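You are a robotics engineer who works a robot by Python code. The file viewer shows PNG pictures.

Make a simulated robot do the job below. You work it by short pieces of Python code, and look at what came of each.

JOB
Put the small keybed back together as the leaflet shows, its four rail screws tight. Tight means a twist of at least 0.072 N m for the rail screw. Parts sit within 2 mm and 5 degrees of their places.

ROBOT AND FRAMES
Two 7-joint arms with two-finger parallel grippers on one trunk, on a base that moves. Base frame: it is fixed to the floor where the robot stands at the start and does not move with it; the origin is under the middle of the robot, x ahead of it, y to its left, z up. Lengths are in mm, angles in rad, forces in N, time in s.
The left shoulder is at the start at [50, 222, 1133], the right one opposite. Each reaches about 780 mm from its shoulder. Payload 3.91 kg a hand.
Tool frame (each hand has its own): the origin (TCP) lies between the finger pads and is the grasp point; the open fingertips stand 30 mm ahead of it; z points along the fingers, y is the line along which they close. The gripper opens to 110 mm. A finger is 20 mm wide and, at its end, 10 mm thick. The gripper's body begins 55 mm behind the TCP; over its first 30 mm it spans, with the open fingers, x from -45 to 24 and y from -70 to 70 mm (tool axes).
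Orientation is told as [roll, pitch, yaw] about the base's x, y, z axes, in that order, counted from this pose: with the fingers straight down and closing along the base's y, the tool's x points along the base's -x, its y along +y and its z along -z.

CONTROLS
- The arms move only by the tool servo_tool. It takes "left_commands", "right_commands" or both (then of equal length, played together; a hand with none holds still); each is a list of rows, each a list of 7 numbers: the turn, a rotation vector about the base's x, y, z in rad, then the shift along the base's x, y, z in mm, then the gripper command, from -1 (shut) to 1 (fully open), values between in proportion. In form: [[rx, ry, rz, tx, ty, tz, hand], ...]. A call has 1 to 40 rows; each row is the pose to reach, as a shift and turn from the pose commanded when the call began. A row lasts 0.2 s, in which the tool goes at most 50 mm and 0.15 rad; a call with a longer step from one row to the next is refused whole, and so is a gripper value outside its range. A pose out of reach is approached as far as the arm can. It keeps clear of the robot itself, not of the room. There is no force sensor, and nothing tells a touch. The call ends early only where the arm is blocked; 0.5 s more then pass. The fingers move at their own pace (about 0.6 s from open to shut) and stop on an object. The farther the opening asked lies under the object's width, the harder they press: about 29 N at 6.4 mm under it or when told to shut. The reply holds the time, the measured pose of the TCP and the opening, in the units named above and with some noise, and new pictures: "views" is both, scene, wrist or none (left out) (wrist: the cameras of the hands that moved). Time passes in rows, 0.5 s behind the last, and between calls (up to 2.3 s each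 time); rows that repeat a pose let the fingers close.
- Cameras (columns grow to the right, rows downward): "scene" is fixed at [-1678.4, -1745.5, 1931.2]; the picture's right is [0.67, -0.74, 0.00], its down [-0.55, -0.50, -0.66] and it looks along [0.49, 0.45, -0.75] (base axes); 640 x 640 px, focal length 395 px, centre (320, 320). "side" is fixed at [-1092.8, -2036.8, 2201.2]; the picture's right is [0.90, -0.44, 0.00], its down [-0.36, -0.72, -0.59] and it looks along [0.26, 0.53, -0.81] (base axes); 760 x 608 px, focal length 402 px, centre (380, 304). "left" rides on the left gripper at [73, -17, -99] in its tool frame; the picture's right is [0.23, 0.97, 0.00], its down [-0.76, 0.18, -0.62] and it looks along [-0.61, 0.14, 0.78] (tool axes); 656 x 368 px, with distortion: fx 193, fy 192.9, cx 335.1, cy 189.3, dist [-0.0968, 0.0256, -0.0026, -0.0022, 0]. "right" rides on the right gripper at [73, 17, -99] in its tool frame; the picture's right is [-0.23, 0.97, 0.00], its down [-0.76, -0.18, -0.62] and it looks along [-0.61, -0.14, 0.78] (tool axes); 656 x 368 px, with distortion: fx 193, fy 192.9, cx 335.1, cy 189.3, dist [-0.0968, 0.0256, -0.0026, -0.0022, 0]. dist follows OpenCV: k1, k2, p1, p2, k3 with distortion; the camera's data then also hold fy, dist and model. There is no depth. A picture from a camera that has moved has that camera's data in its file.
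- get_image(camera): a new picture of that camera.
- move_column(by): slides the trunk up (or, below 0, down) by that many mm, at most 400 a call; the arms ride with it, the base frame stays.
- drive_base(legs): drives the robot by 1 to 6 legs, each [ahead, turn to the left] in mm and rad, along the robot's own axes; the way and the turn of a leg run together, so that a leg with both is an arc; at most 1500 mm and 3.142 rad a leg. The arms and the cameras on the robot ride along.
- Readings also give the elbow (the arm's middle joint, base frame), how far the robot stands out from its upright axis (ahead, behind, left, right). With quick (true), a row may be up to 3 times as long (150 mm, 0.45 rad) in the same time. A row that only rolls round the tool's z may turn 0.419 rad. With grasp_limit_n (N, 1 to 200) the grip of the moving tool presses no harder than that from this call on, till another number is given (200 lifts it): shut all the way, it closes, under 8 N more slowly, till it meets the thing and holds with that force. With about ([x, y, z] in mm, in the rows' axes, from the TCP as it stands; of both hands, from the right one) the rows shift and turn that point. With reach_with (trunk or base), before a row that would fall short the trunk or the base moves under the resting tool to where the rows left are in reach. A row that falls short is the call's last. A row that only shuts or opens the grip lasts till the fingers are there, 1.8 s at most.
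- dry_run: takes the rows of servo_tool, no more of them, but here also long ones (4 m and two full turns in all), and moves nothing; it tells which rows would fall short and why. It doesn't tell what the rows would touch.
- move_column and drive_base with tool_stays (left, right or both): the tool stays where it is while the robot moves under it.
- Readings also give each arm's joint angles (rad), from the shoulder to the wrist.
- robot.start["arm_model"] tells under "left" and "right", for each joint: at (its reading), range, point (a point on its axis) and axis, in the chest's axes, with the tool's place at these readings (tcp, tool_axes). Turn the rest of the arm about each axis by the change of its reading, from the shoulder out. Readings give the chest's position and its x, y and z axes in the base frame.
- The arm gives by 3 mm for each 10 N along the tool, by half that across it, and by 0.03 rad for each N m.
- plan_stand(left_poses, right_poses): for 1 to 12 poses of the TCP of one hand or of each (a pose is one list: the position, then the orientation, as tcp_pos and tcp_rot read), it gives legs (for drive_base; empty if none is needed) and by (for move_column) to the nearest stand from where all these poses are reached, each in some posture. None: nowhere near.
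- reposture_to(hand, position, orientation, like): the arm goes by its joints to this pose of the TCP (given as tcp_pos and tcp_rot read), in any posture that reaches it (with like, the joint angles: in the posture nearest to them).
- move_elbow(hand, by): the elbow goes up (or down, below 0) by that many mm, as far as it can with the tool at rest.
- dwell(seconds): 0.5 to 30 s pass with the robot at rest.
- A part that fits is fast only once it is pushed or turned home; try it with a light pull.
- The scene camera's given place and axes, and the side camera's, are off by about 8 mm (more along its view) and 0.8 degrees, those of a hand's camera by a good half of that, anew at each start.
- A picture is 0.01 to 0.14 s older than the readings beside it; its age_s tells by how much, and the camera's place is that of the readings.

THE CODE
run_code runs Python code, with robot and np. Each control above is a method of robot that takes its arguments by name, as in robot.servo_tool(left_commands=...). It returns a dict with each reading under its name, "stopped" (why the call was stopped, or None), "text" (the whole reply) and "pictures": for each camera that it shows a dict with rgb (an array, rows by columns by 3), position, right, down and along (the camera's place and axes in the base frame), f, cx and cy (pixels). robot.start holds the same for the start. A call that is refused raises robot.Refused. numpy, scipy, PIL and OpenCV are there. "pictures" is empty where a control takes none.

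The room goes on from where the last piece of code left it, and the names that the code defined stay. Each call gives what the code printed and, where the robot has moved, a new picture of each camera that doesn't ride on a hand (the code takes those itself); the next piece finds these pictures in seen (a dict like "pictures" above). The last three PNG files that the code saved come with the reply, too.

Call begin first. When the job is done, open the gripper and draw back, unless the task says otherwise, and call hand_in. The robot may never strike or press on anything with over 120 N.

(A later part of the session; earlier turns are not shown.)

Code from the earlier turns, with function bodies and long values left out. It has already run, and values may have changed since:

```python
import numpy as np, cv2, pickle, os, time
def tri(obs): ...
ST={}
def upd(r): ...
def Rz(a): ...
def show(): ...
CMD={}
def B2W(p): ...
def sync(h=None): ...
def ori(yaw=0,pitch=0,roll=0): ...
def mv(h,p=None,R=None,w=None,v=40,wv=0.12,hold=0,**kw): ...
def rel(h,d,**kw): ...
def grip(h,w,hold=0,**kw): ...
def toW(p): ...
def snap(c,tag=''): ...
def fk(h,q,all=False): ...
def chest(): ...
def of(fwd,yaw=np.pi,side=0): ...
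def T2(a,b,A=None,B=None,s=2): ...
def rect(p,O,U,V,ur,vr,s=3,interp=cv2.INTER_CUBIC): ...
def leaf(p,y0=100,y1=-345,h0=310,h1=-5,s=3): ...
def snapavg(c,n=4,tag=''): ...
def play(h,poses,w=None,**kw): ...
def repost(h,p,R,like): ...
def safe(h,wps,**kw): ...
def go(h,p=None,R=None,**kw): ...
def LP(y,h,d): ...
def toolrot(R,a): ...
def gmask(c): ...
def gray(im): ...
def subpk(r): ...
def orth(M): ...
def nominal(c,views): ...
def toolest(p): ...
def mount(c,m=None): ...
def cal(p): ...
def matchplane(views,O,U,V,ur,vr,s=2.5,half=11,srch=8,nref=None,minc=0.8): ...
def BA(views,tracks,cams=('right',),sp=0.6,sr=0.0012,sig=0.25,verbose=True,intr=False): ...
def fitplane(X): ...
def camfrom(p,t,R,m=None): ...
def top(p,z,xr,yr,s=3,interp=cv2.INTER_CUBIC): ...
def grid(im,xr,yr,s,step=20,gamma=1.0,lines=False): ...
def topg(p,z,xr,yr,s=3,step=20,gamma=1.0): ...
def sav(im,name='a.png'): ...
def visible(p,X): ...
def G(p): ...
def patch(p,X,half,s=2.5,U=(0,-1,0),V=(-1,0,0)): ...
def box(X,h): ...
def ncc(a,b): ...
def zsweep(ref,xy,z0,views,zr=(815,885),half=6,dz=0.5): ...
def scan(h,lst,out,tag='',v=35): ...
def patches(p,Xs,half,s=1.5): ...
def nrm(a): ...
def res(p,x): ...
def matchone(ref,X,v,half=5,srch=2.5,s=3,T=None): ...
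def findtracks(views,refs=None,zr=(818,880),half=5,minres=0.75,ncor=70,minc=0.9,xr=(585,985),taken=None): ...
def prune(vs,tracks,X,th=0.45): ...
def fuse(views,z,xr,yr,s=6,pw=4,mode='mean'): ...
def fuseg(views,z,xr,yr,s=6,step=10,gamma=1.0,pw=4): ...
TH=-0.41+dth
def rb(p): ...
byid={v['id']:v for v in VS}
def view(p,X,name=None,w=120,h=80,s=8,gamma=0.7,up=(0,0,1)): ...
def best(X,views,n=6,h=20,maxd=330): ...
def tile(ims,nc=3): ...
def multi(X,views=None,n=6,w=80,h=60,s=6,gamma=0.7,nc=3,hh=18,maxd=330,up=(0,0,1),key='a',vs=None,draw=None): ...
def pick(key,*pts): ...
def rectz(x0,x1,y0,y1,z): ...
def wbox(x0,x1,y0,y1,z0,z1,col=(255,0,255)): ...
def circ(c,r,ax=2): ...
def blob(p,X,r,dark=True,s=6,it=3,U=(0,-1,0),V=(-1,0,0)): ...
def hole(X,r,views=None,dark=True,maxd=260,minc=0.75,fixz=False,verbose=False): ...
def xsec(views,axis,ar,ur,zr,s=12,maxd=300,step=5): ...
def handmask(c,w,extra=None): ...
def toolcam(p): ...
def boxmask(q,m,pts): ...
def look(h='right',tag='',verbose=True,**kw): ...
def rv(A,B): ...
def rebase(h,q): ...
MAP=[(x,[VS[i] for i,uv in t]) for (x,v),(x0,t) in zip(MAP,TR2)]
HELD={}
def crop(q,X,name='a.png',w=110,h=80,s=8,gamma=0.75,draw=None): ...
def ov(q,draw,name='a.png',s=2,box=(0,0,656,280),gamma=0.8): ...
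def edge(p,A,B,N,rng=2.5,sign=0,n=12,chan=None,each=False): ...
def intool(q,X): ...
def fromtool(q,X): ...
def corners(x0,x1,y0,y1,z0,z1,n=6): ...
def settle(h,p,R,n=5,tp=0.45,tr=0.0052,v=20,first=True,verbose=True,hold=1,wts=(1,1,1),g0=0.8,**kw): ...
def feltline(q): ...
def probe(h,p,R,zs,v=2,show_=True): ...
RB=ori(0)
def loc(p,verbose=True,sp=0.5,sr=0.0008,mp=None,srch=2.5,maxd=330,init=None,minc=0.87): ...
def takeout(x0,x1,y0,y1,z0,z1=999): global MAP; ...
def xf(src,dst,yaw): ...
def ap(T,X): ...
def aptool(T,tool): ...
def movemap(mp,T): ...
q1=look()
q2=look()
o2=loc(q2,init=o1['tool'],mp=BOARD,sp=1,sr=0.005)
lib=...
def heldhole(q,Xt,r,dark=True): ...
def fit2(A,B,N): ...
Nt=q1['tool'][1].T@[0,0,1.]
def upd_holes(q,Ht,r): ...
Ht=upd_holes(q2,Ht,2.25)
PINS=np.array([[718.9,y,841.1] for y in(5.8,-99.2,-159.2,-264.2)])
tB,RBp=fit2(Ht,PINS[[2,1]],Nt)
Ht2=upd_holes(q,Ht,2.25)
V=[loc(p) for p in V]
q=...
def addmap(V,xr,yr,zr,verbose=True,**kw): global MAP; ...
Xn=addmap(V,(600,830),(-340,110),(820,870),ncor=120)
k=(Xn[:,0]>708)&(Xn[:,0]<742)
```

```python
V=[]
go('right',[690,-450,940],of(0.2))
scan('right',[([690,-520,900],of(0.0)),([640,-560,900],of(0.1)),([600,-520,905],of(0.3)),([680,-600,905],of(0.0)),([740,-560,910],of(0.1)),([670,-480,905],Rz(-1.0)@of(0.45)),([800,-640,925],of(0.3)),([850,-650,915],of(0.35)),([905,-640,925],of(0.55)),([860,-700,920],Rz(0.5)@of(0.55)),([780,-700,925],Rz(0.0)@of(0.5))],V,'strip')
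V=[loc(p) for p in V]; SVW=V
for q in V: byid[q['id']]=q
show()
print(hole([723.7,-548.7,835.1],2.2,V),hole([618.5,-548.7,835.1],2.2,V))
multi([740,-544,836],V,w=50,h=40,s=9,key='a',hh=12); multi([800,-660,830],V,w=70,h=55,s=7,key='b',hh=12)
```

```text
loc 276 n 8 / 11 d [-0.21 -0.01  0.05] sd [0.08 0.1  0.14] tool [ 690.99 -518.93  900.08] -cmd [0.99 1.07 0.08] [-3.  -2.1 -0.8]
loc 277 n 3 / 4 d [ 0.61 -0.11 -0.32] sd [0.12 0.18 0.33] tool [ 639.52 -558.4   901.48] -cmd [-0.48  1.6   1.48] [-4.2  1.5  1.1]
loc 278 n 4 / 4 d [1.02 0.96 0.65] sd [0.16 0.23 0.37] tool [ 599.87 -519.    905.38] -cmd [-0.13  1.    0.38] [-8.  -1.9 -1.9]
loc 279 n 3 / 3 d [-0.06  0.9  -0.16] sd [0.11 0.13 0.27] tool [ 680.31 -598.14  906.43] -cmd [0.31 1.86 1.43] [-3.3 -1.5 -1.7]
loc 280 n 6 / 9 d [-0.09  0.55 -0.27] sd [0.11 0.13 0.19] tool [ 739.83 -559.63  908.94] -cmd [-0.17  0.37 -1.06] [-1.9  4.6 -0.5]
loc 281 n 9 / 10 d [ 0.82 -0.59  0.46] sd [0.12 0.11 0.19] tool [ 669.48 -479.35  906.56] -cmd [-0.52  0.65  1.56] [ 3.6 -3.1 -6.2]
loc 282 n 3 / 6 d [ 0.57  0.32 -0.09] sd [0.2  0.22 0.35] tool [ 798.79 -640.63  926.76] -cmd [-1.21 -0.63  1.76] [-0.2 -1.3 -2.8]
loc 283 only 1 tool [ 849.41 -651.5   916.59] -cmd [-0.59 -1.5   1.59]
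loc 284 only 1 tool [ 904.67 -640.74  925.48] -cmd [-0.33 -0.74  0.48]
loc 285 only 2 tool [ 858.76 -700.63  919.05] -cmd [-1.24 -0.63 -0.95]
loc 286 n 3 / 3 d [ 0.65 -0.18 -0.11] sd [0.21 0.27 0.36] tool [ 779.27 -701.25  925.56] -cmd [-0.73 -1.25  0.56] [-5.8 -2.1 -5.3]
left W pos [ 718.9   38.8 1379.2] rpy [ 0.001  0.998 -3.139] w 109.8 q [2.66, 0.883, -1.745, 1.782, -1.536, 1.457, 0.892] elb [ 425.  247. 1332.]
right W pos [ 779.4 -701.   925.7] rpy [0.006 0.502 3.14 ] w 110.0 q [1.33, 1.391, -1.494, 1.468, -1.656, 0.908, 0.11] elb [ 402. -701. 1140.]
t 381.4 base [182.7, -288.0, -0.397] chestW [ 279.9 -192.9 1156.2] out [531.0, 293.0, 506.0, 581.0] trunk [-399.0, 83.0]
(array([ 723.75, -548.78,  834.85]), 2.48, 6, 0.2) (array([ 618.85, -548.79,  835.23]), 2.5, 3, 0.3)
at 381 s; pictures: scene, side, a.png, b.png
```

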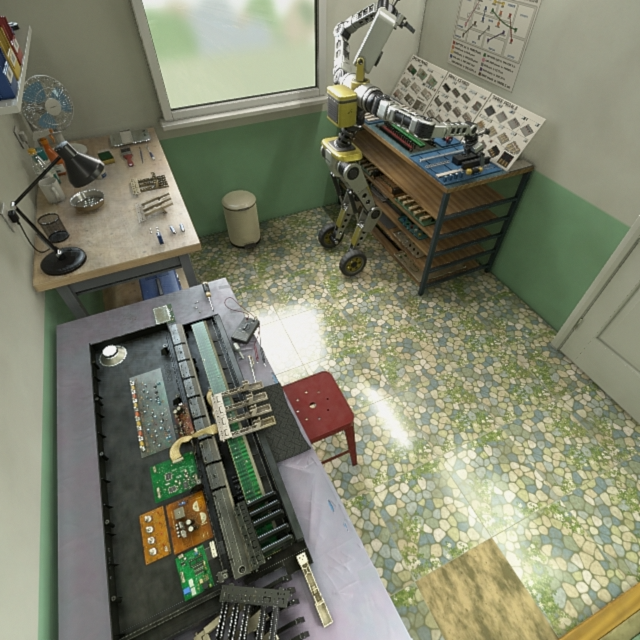

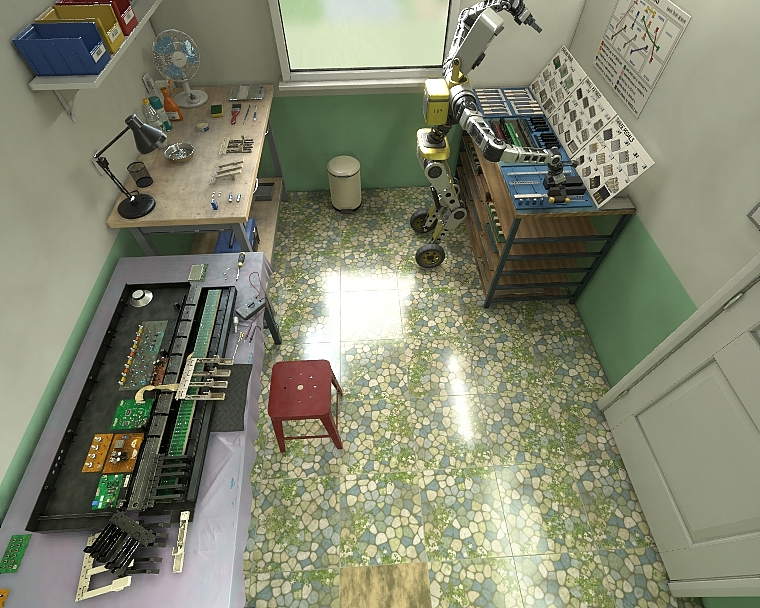

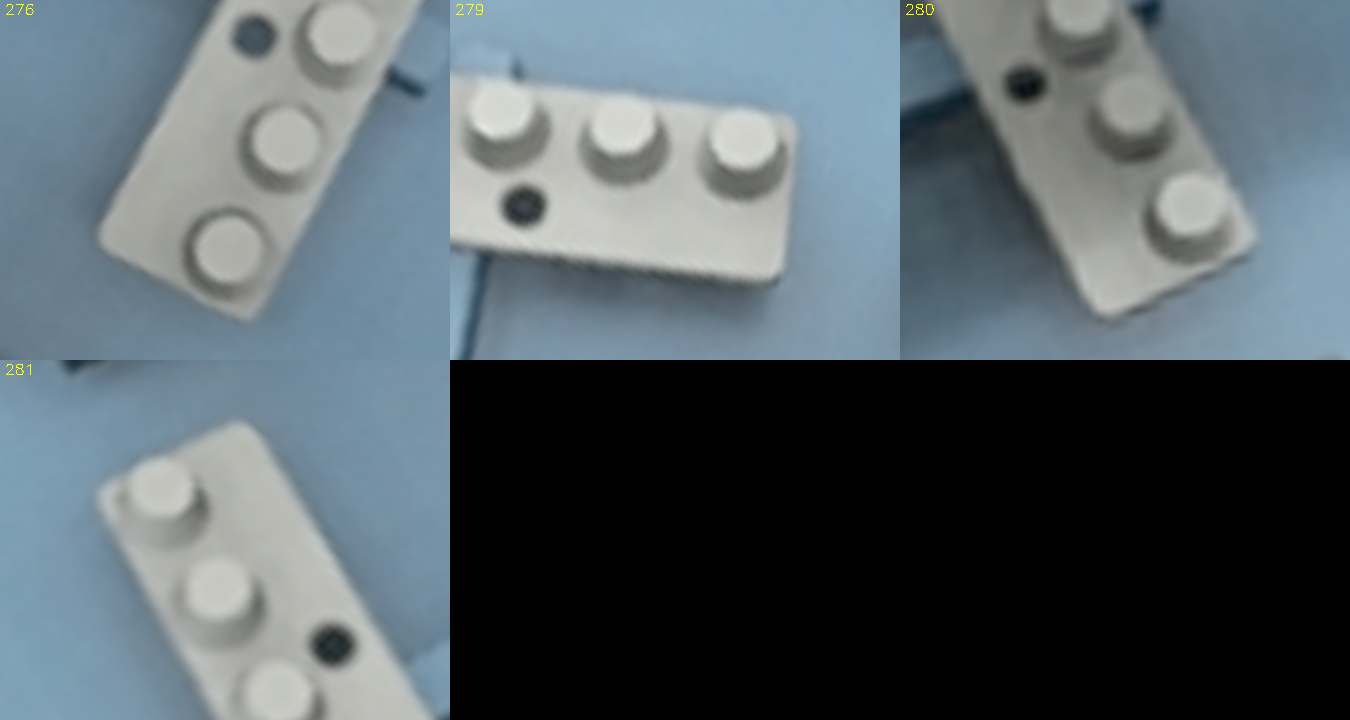

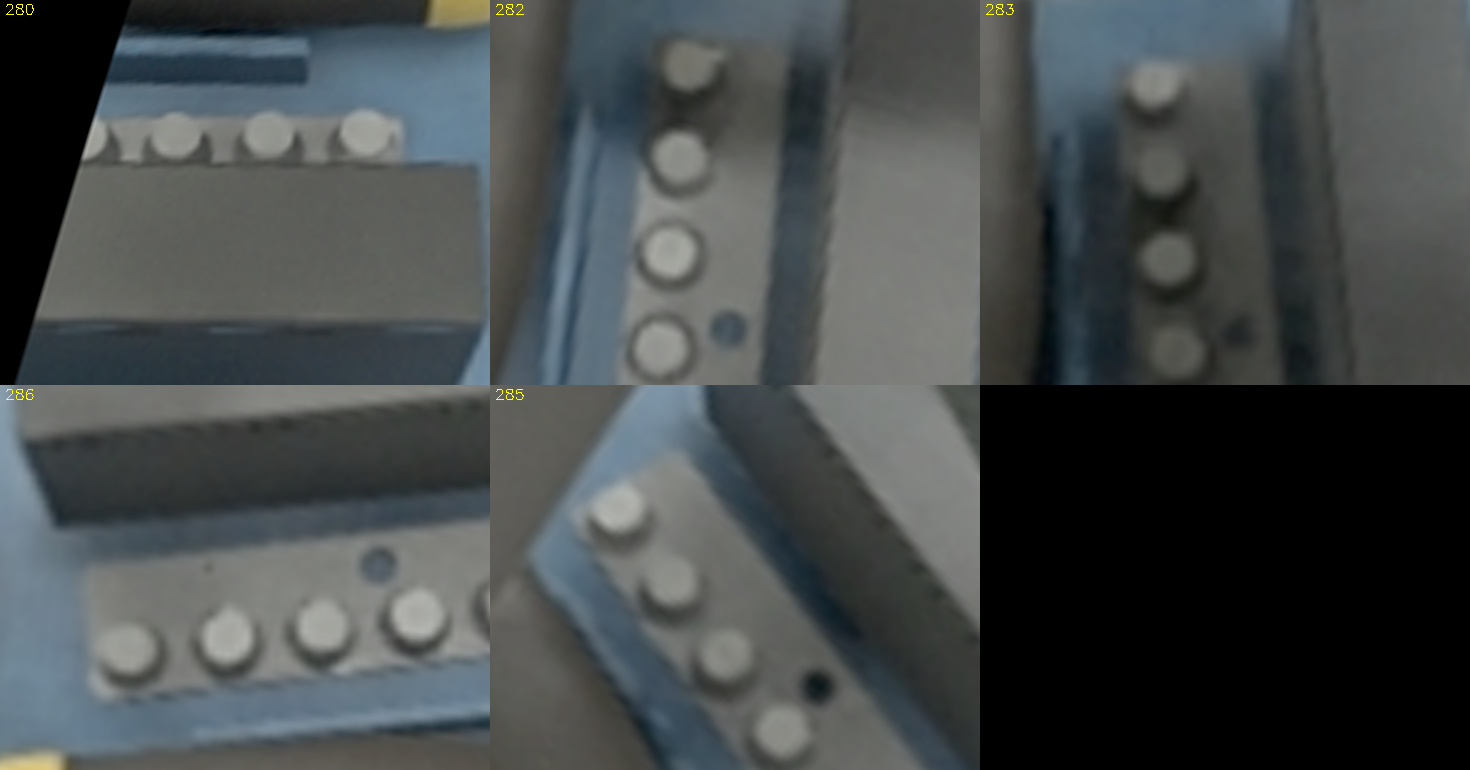

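```python
src=open('lib8.py').read()
i=src.index('def BA('); s=src[i:]
s=s.replace("T0=[toolest(p) for p in views]","T0=[p['tool'] if p.get('fix') else toolest(p) for p in views]; SG=np.array([0.25 if p.get('fix') else 1. for p in views])[:,None]")
s=s.replace("/np.array([sr]*3+[sp]*3)\n","/np.array([sr]*3+[sp]*3)/SG\n")
s+=r'''
def extend(new,old,xr,yr,zr=(818,880),ncor=100,minres=0.75):
    """bundle new views with settled old ones; add points to the map"""
    global MAP
    for v in old: v['fix']=True
    views=list(new)+list(old)
    T=findtracks(views,refs=range(len(new)),zr=zr,xr=xr,ncor=ncor,minres=minres)
    n0=len(T)
    for th in(0.6,0.35,None):
        m,vs,X=BA(views,T,cams=(),sp=0.45,sr=0.0008,sig=0.15,verbose=th is None)
        if th: T=prune(vs,T,X,th)
    out=vs[:len(new)]
    for v in out: v['fix']=True; byid[v['id']]=v
    allv=out+list(old); k=0
    for x,(x0,tr) in zip(X,T):
        if xr[0]<x[0]<xr[1] and yr[0]<x[1]<yr[1] and all(np.linalg.norm(x-m[0])>4 for m in MAP): MAP.append((x,[allv[i] for i,uv in tr])); k+=1
    print('tracks',n0,len(T),'added',k,np.bincount([i for x,t in T for i,uv in t],minlength=len(views))[:len(new)])
    return out
'''
open('lib24.py','w').write(s); exec(s)
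oldRT=[byid[i] for i in range(69,78)]+[byid[89],byid[90]]
SVW=extend(SVW,oldRT,(585,985),(-760,-450))
RTV=SVW+oldRT
print(hole([723.7,-548.7,835.1],2.4,RTV),hole([618.8,-548.7,835.1],2.4,RTV))
print([hole([x,-539.6,840],3.3,RTV,dark=False) for x in(746.5,733,664,596)])
sav(np.hstack([fuseg(RTV,827,(760,980),(-745,-610),5,10,0.8,pw=8),fuseg(RTV,835,(560,780),(-580,-510),5,10,0.8,pw=8)]),'a.png')
sav(np.vstack([xsec(RTV,0,ar,(-725,-610),(820,866),s=11) for ar in [(785,830),(880,940)]]),'b.png')
```

```text
obs 405 rms px 0.08914247609881196 pose dev [0.342 0.19  0.502 0.359 0.345 0.345]
tracks 125 84 added 61 [36 16 16 24 24 21 25 23 17 21 24]
(array([ 723.8 , -548.75,  834.64]), 2.48, 9, 0.2) (array([ 618.77, -548.75,  834.77]), 2.48, 5, 0.1)
[(array([ 747.15, -539.86,  840.35]), 3.55, 7, 0.2), (array([ 733.64, -539.73,  840.19]), 3.59, 9, 0.6), (array([ 666.28, -539.58,  840.31]), 3.6, 11, 0.7), (array([ 596.15, -539.54,  840.78]), 3.65, 3, 0.2)]
views [280, 282, 283, 285, 286, 71, 72, 77] [-0.51 -0.06 -0.01  0.21  0.24  0.17 -0.44  0.06]
views [282, 283, 284, 285, 286, 74, 76, 77] [-0.06 -0.01 -0.06  0.21  0.24 -0.86 -0.36  0.06]
at 381 s; pictures: a.png, b.png
```

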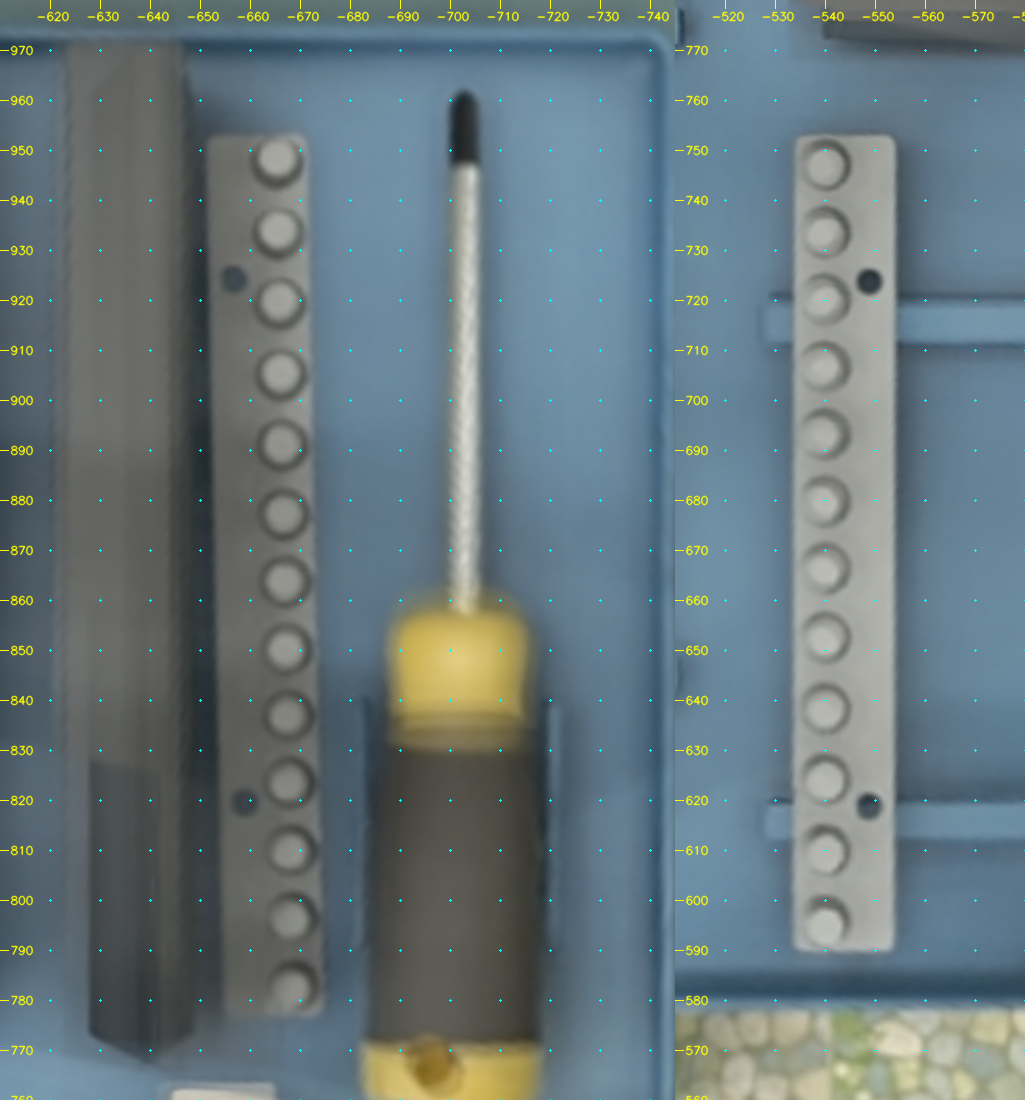

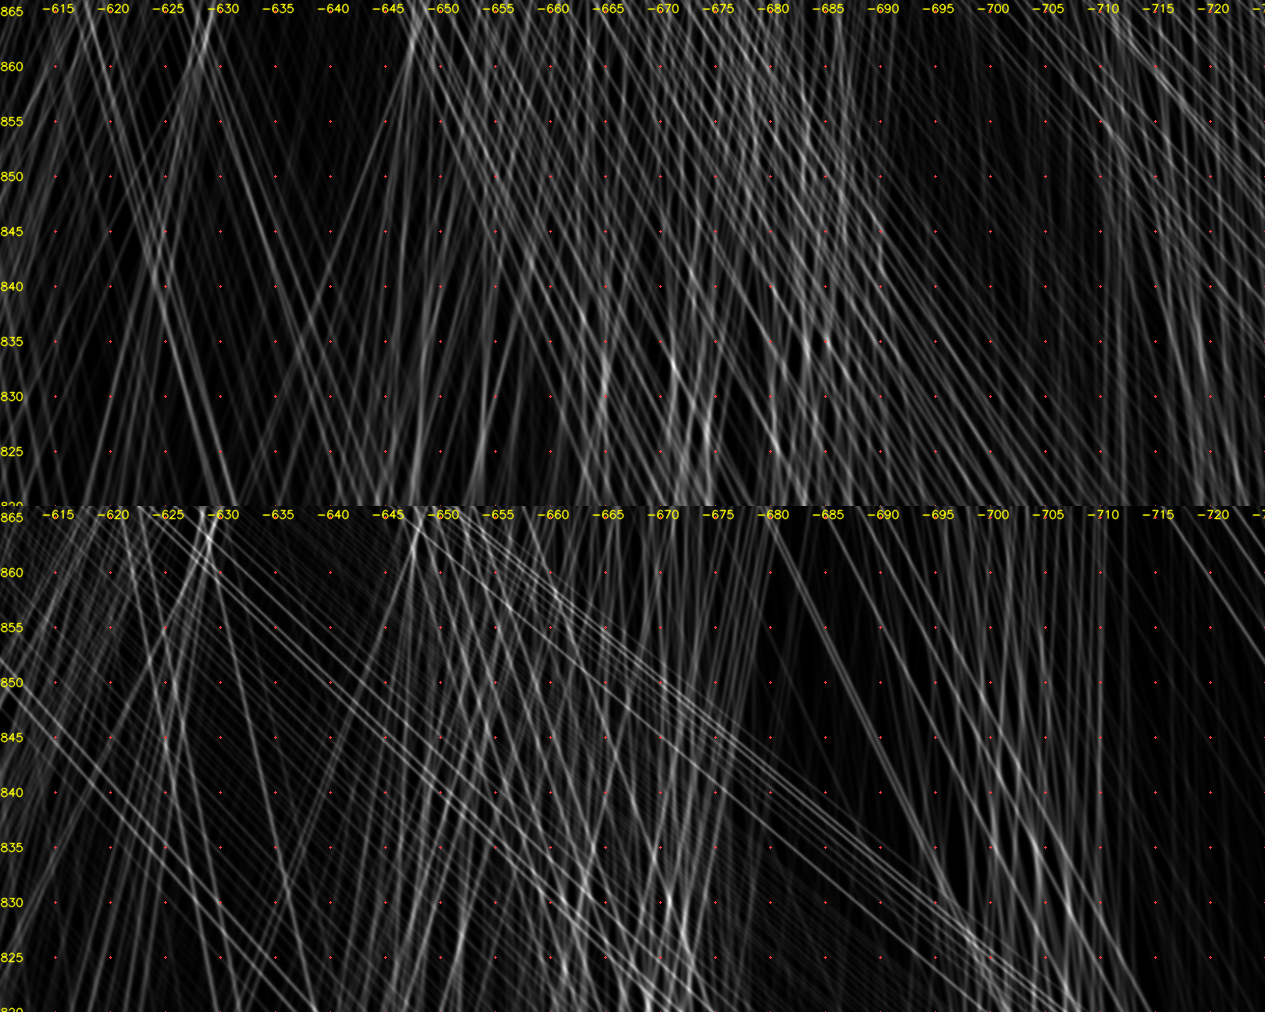

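```python
go('right',[720,-520,980],of(0.0),w=27)
r=upd(robot.drive_base(legs=[[0,0.28]])); sync(); 
safe('right',[([700,-480,970],ori(1.5*np.pi)),([671.3,-543.9,950],ori(2*np.pi-1e-4))],v=25,wv=0.13); show()
q=settle('right',[671.3,-543.9,885],RB,v=12)
q0=settle('right',[671.3,-543.9,861],RB,v=4,g0=0.6,n=3,tp=0.6)
SA=takeout(585,757,-556,-532,833)
print(len(SA),grip('right',0,hold=2,grasp_limit_n=15)); q1=look()
HELD['right']=[corners(-70,85,-11,11,19,29)]
rel('right',[0,0,15],v=4,hold=1); q2=look(); print(ST['right_width'])
Ht=intool(q1,[[618.77,-548.75,834.7],[723.8,-548.75,834.7]]); Nt=q1['tool'][1].T@[0,0,1.]; print(Ht)
Ht=upd_holes(q2,Ht,2.45)
tq=toolcam(q2)
for x in(15,40,65): print(x,round(-10.2+edge(tq,(x,-10.2,Ht[0,2]),(x+10,-10.2,Ht[0,2]),(0,1,0),sign=1),2),round(10.2+edge(tq,(x,10.2,Ht[0,2]),(x+10,10.2,Ht[0,2]),(0,1,0),sign=-1),2))
ov(tq,[(circ(h,2.5),(255,0,255)) for h in Ht],s=4,box=(220,0,440,250));
```

```text
left W pos [ 638.5  151.  1378.2] rpy [ 0.001  0.998 -2.856] w 109.8 q [2.658, 0.883, -1.745, 1.782, -1.538, 1.457, 0.892] elb [ 298.  274. 1338.]
right W pos [ 670.4 -544.6  950.8] rpy [ 0.005 -0.001  0.002] w 27.3 q [1.372, 1.824, -1.461, 2.124, -1.569, 1.47, -2.557] elb [ 422. -687. 1166.]
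t 389.7 base [180.5, -285.9, -0.118] chestW [ 279.7 -191.8 1156.1] out [471.0, 293.0, 506.0, 572.0] trunk [-403.0, 80.0]
 settle 287 n 11 err [-0.87  1.7   0.18] [ 4.4 -0.1 -0.3]
 settle 288 n 11 err [ 0.67 -0.2   0.19] [ 5.   0.3 -1. ]
 settle 289 n 10 err [ 0.46 -0.19  0.3 ] [ 4.5  0.4 -1.1]
 settle 290 n 10 err [-0.44  0.37  0.33] [ 4.4  0.3 -0.4]
 settle 291 n 6 err [ 0.03 -0.11 -0.14] [ 3.8  0.6 -0.8]
11 19.3
loc 292 n 5 / 11 d [ 1.   -0.65  0.55] sd [0.09 0.12 0.14] tool [ 671.33 -543.61  861.08] -cmd [0.03 0.29 0.08] [-2.5  4.3 -0.8]
loc 293 n 9 / 15 d [ 0.74 -0.03 -0.13] sd [0.08 0.12 0.11] tool [ 671.67 -543.03  876.11] -cmd [0.37 0.87 0.11] [-2.7  4.2 -1. ]
19.3
[[ 52.445  -5.113  26.621]
 [-52.584  -5.033  26.169]]
[(array([52.296, -5.468, 26.621]), np.float64(2.56), 0.03), (array([-52.926,  -5.363,  26.169]), np.float64(2.45), 0.05)]
15 -10.49 9.59
40 -10.62 9.69
65 -10.52 9.59
at 397 s; pictures: scene, side, a.png
```

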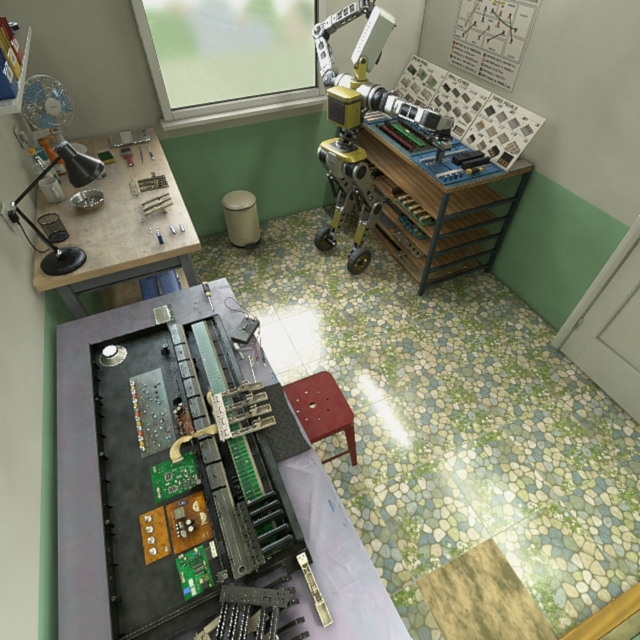

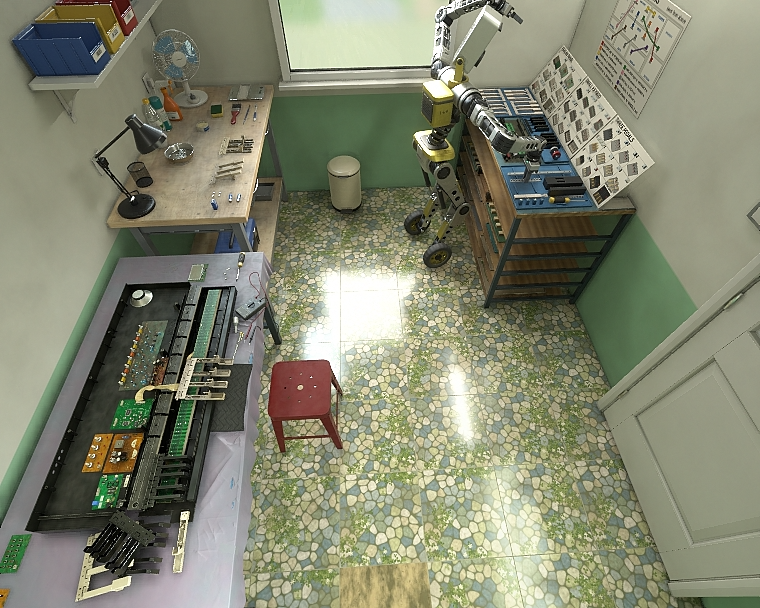

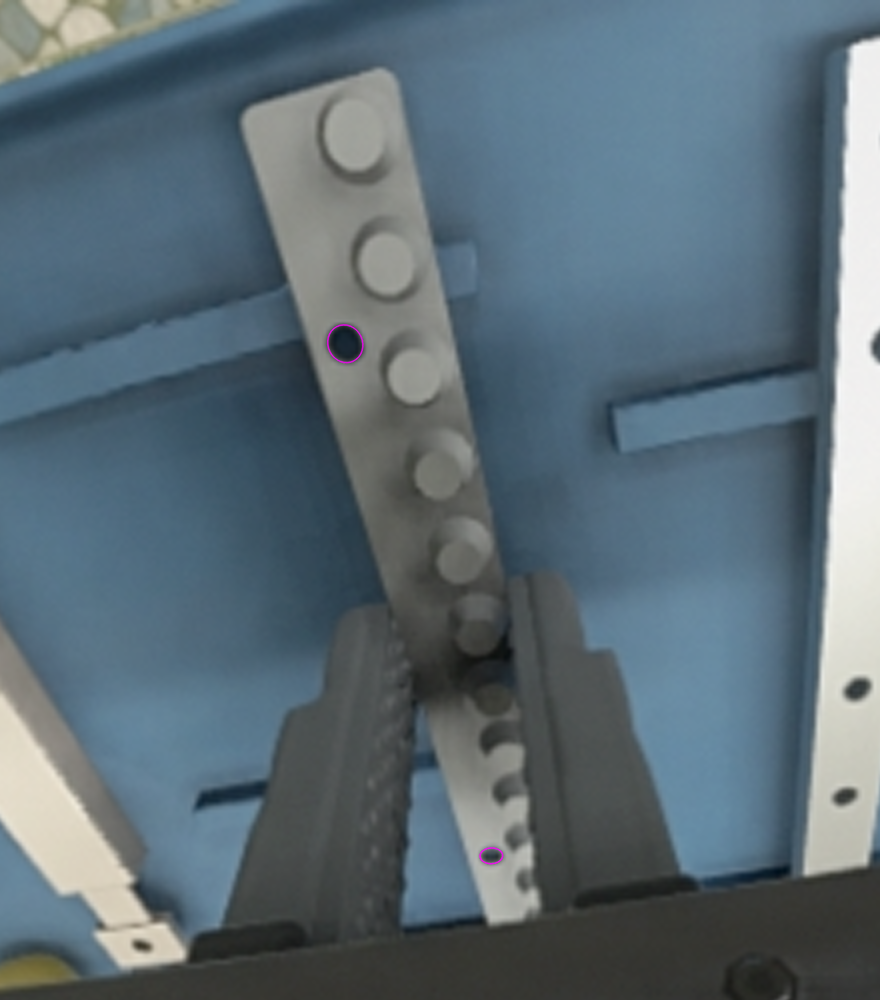

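```python
PS=np.array([[718.9,y,844.1] for y in(5.8,-99.2,-159.2,-264.2)])
tB,RBp=fit2(Ht,PS[[0,1]],Nt); print(tB,rv(RBp,ori(1.5*np.pi))*1000)
safe('right',[([671.3,-543.9,930],None),([700,-300,930],ori(1.75*np.pi)),([tB[0],tB[1],930],RBp)],v=30,wv=0.1)
q=settle('right',tB+[0,0,25],RBp,v=10,n=3)
Ht2=upd_holes(q,Ht,2.45)
q=settle('right',tB+[0,0,11],RBp,v=5,g0=0.6); print(fromtool(q,Ht2))
def lower(tB,RBp,dzs,h='right',lim=2.5,v=2):
    for dz in dzs:
        mv(h,tB+[0,0,dz],RBp,v=v,hold=1); q=look(h,verbose=False); print(dz,(q['tool'][0]-tB).round(2),q['nloc'],(rv(q['tool'][1],RBp)*1000).round(1),ST[h+'_width'])
        if q['tool'][0][2]-tB[2]-dz>lim: break
    return q
q=lower(tB,RBp,(8,6,4,2,0))
ov(q,[([p+[0,0,5]],(255,0,255)) for p in PS],s=4,box=(220,0,440,250));
```

```text
[724.38  -46.504 870.483] [ 4.295  2.454 -1.003]
 settle 294 n 7 err [-0.76 -0.75  0.38] [4.  1.4 1.6]
 settle 295 n 5 err [ 0.33 -0.42  0.15] [4.4 0.6 0.1]
[(array([52.158, -5.604, 26.621]), np.float64(2.63), 0.03), (array([-52.941,  -5.427,  26.169]), np.float64(2.45), 0.07)]
 settle 296 n 5 err [ 0.56  0.01 -0.21] [3.  0.8 0. ]
 settle 297 n 6 err [ 0.42 -0.02 -0.02] [3.  0.6 0.3]
[[719.154   5.827 855.238]
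 [719.257 -99.272 854.918]]
8 [-0.79  0.53  8.28] 4 [ 4.3  0.4 -0.3] 19.3
6 [-0.71  0.41  6.27] 3 [ 3.5  1.1 -0.2] 19.3
4 [-0.74  0.35  3.73] 6 [ 2.5  0.5 -0.6] 19.3
2 [0.41 0.29 1.79] 6 [0.9 1.  0.3] 19.3
0 [0.13 0.25 0.75] 5 [ 2.7 -1.7  0.8] 19.3
at 407 s; pictures: scene, side, a.png
```

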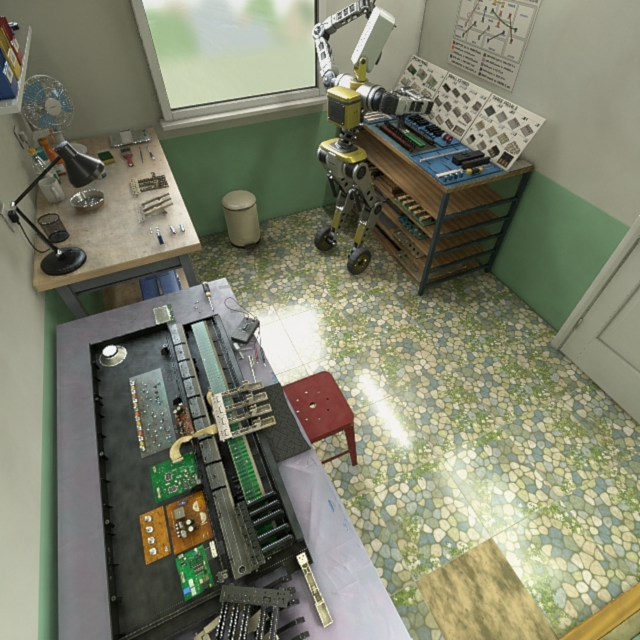

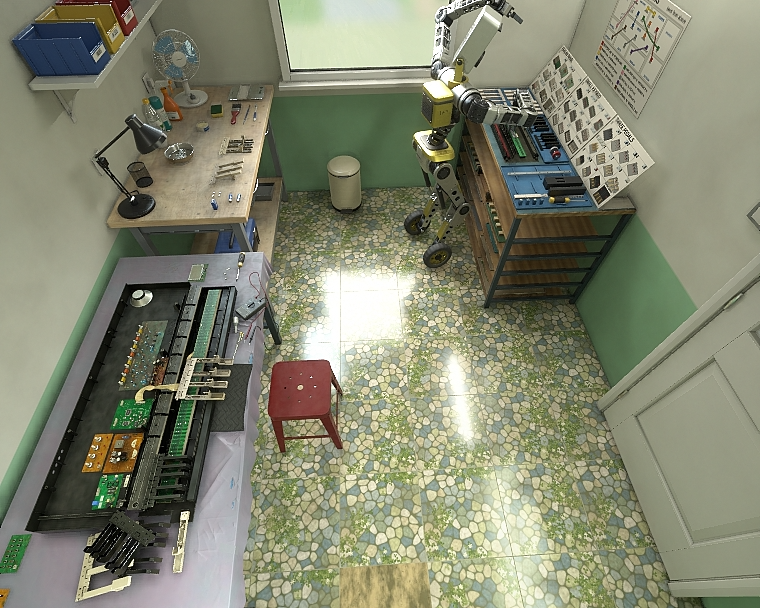

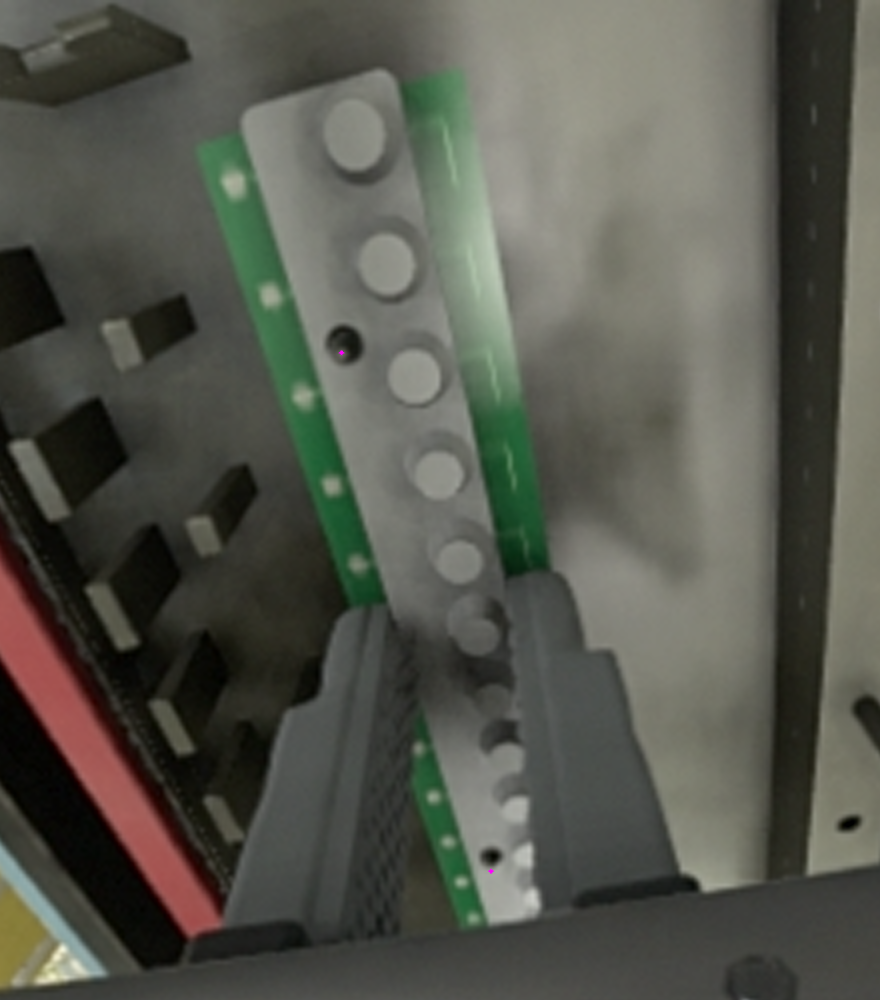

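```python
mv('right',tB+[0,0,2.3],RBp,v=2); print(grip('right',25,hold=2)); HELD['right']=None
rel('right',[0,0,25],v=8); grip('right',0)
takeout(712,736,-132,36,835,860)
for y in(-12,-74):
    mv('right',[727,y,892],RBp,v=15,hold=1); probe('right',[727,y],RBp,[883,880,878.5,877.5,884]); rel('right',[0,0,10],v=8)
rel('right',[0,0,30],v=10); grip('right',100)
go('right',[730,-40,915],Rz(0.3)@of(0.3),v=20,hold=1); q=look()
sav(topg(q,844.1,(690,760),(-170,50),6,10,0.8),'a.png')
```

```text
25.2
probe [727 -12] 883.0>882.9(6) 880.0>879.7(6) 878.5>879.1(8) 877.5>879.2(5) 884.0>883.4(5)
probe [727 -74] 883.0>882.8(9) 880.0>879.2(10) 878.5>879.2(9) 877.5>879.3(9) 884.0>882.7(9)
loc 313 n 38 / 50 d [ 0.19  0.16 -0.16] sd [0.08 0.13 0.05] tool [729.2  -39.73 914.22] -cmd [-0.8   0.27 -0.78] [-0.7 -6.1  2. ]
at 429 s; pictures: scene, side, a.png
```

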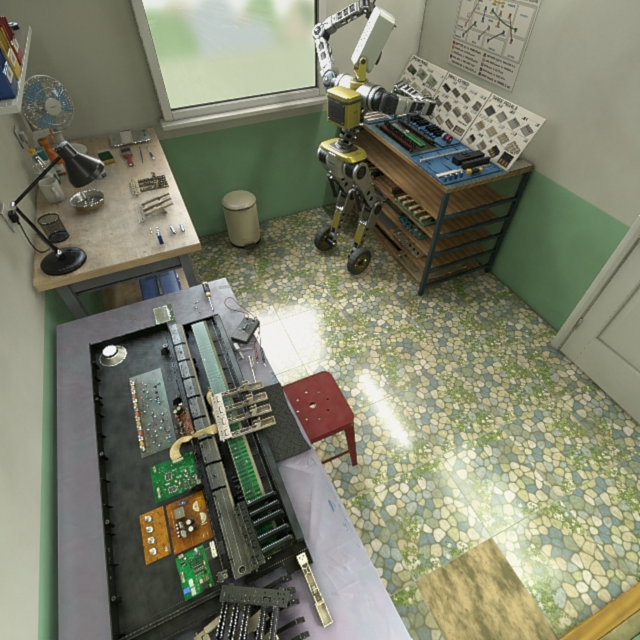

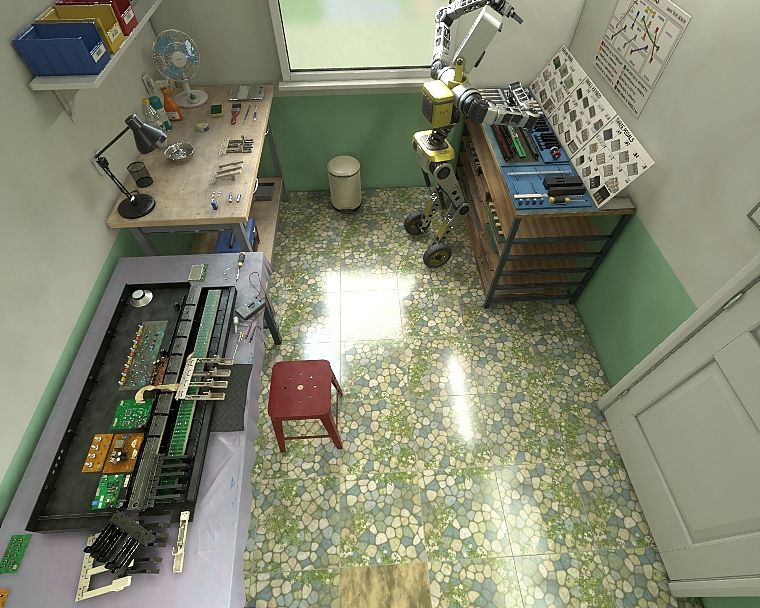

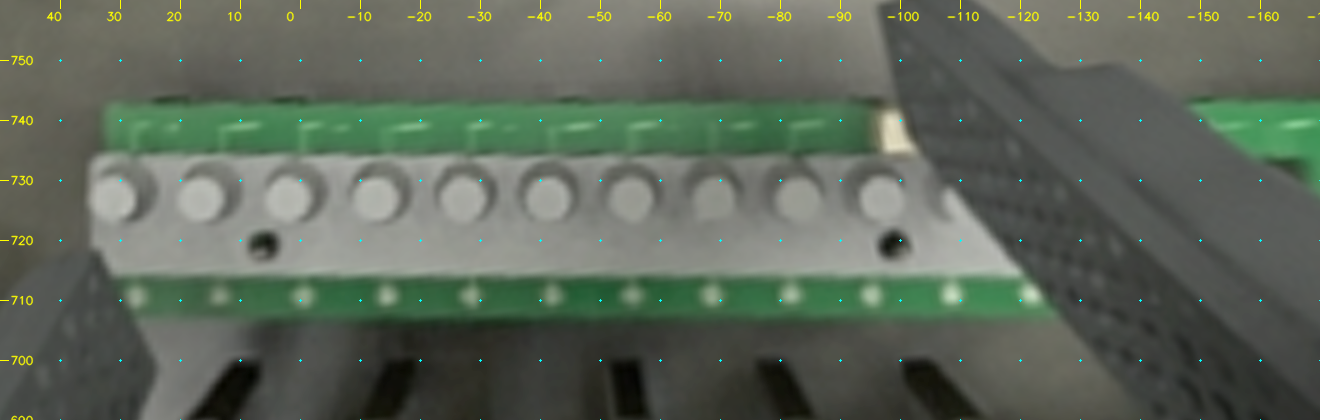

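```python
lib=r'''
def basew():
    b=ST['robot x, y, heading']; c=B2W(ST['chest position']); A=np.array(ST['chest axes']); return c[0],c[1],np.arctan2(A[0][1],A[0][0])-TH
def turn_to(hd):
    d=hd-basew()[2]
    if abs(d)>0.02: upd(robot.drive_base(legs=[[0,float(d)]]))
    sync()
def slide_to(y,hd,x=278):
    x0,y0,h0=basew(); d=np.array([x-x0,y-y0]); L=np.linalg.norm(d); sg=1 if d[1]>0 else -1
    a=np.arctan2(sg*d[1],sg*d[0]); turn_to(a); turn_to(a)
    upd(robot.drive_base(legs=[[float(sg*L),0]])); turn_to(hd); print('base',np.round(basew(),2))
'''
open('lib25.py','w').write(lib); exec(lib)
go('right',[720,-250,1000],of(0.1),v=30)
slide_to(-400,0.45,x=272); show()
```

```text
base [ 274.4  -401.21    0.43]
left W pos [ 580.2   -9.4 1377.9] rpy [-0.001  0.997 -2.714] w 109.8 q [2.658, 0.881, -1.74, 1.778, -1.536, 1.459, 0.89] elb [ 231.   59. 1331.]
right W pos [ 718.1 -394.8 1000.6] rpy [ 0.002  0.104 -2.997] w 99.9 q [1.414, 0.82, -1.26, 2.033, -1.688, 1.785, 1.456] elb [ 693. -678. 1127.]
t 440.1 base [95.0, -479.9, 0.018] chestW [ 274.4 -401.2 1154. ] out [486.0, 293.0, 505.0, 493.0] trunk [-396.0, 87.0]
at 440 s; pictures: scene, side
```

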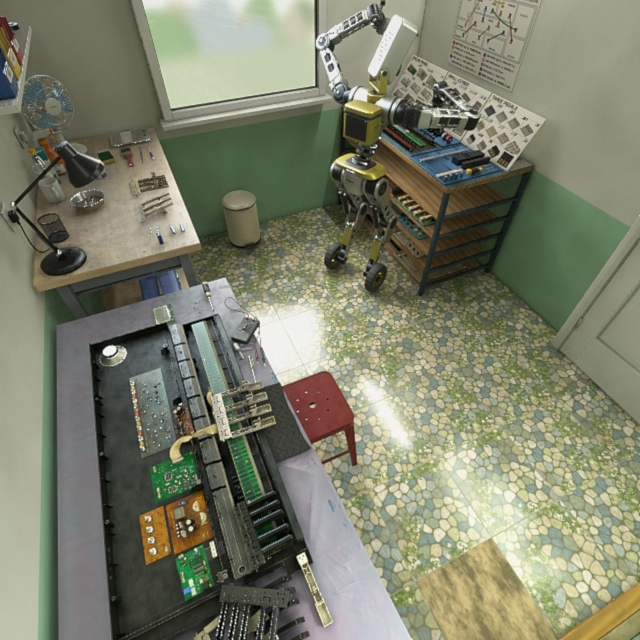

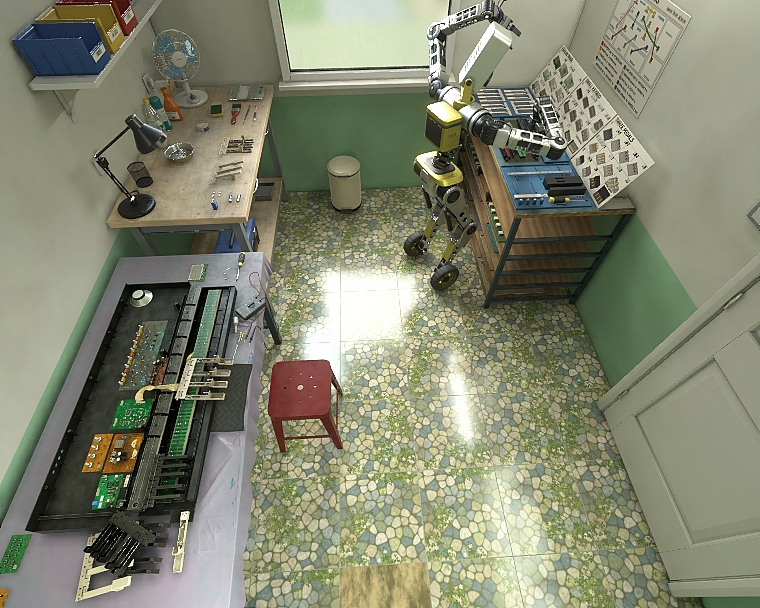

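```python
V=[]
scan('right',[([790,-560,930],of(0.1)),([860,-540,930],of(0.1)),([920,-540,930],of(0.25)),([920,-620,930],of(0.25)),([930,-690,930],of(0.3)),([860,-620,930],of(0.0)),([790,-640,930],of(0.1)),([720,-600,930],of(0.5)),([900,-490,925],Rz(-0.8)@of(0.45))],V,'cheek')
V=[loc(p,False) for p in V]; show()
CKV=extend(V,RTV,(585,985),(-760,-380)); RTV=RTV+CKV
sav(fuseg(CKV,862.7,(760,975),(-665,-520),5.5,10,0.6,pw=6),'a.png')
multi([775,-600,845],RTV,w=130,h=80,s=5,key='b',hh=12,nc=2,n=4,gamma=0.55,vs=[CKV[7],CKV[0],CKV[6],CKV[5]])
```

```text
left W pos [ 580.2   -9.7 1378. ] rpy [-0.003  0.997 -2.714] w 109.8 q [2.66, 0.876, -1.738, 1.768, -1.532, 1.463, 0.885] elb [ 228.   59. 1333.]
right W pos [ 898.8 -490.1  925.7] rpy [0.004 0.453 2.348] w 99.9 q [1.281, 0.803, -1.318, 1.485, -2.208, 1.728, 1.84] elb [ 691. -675. 1092.]
t 451.9 base [94.9, -479.9, 0.018] chestW [ 274.3 -401.2 1150.4] out [595.0, 293.0, 504.0, 491.0] trunk [-396.0, 87.0]
obs 297 rms px 0.09800366874363796 pose dev [0.159 0.173 0.332 0.156 0.203 0.266]
tracks 70 43 added 13 [16 12 10 16  6 21 22 12 11]
at 452 s; pictures: scene, side, a.png, b.png
```

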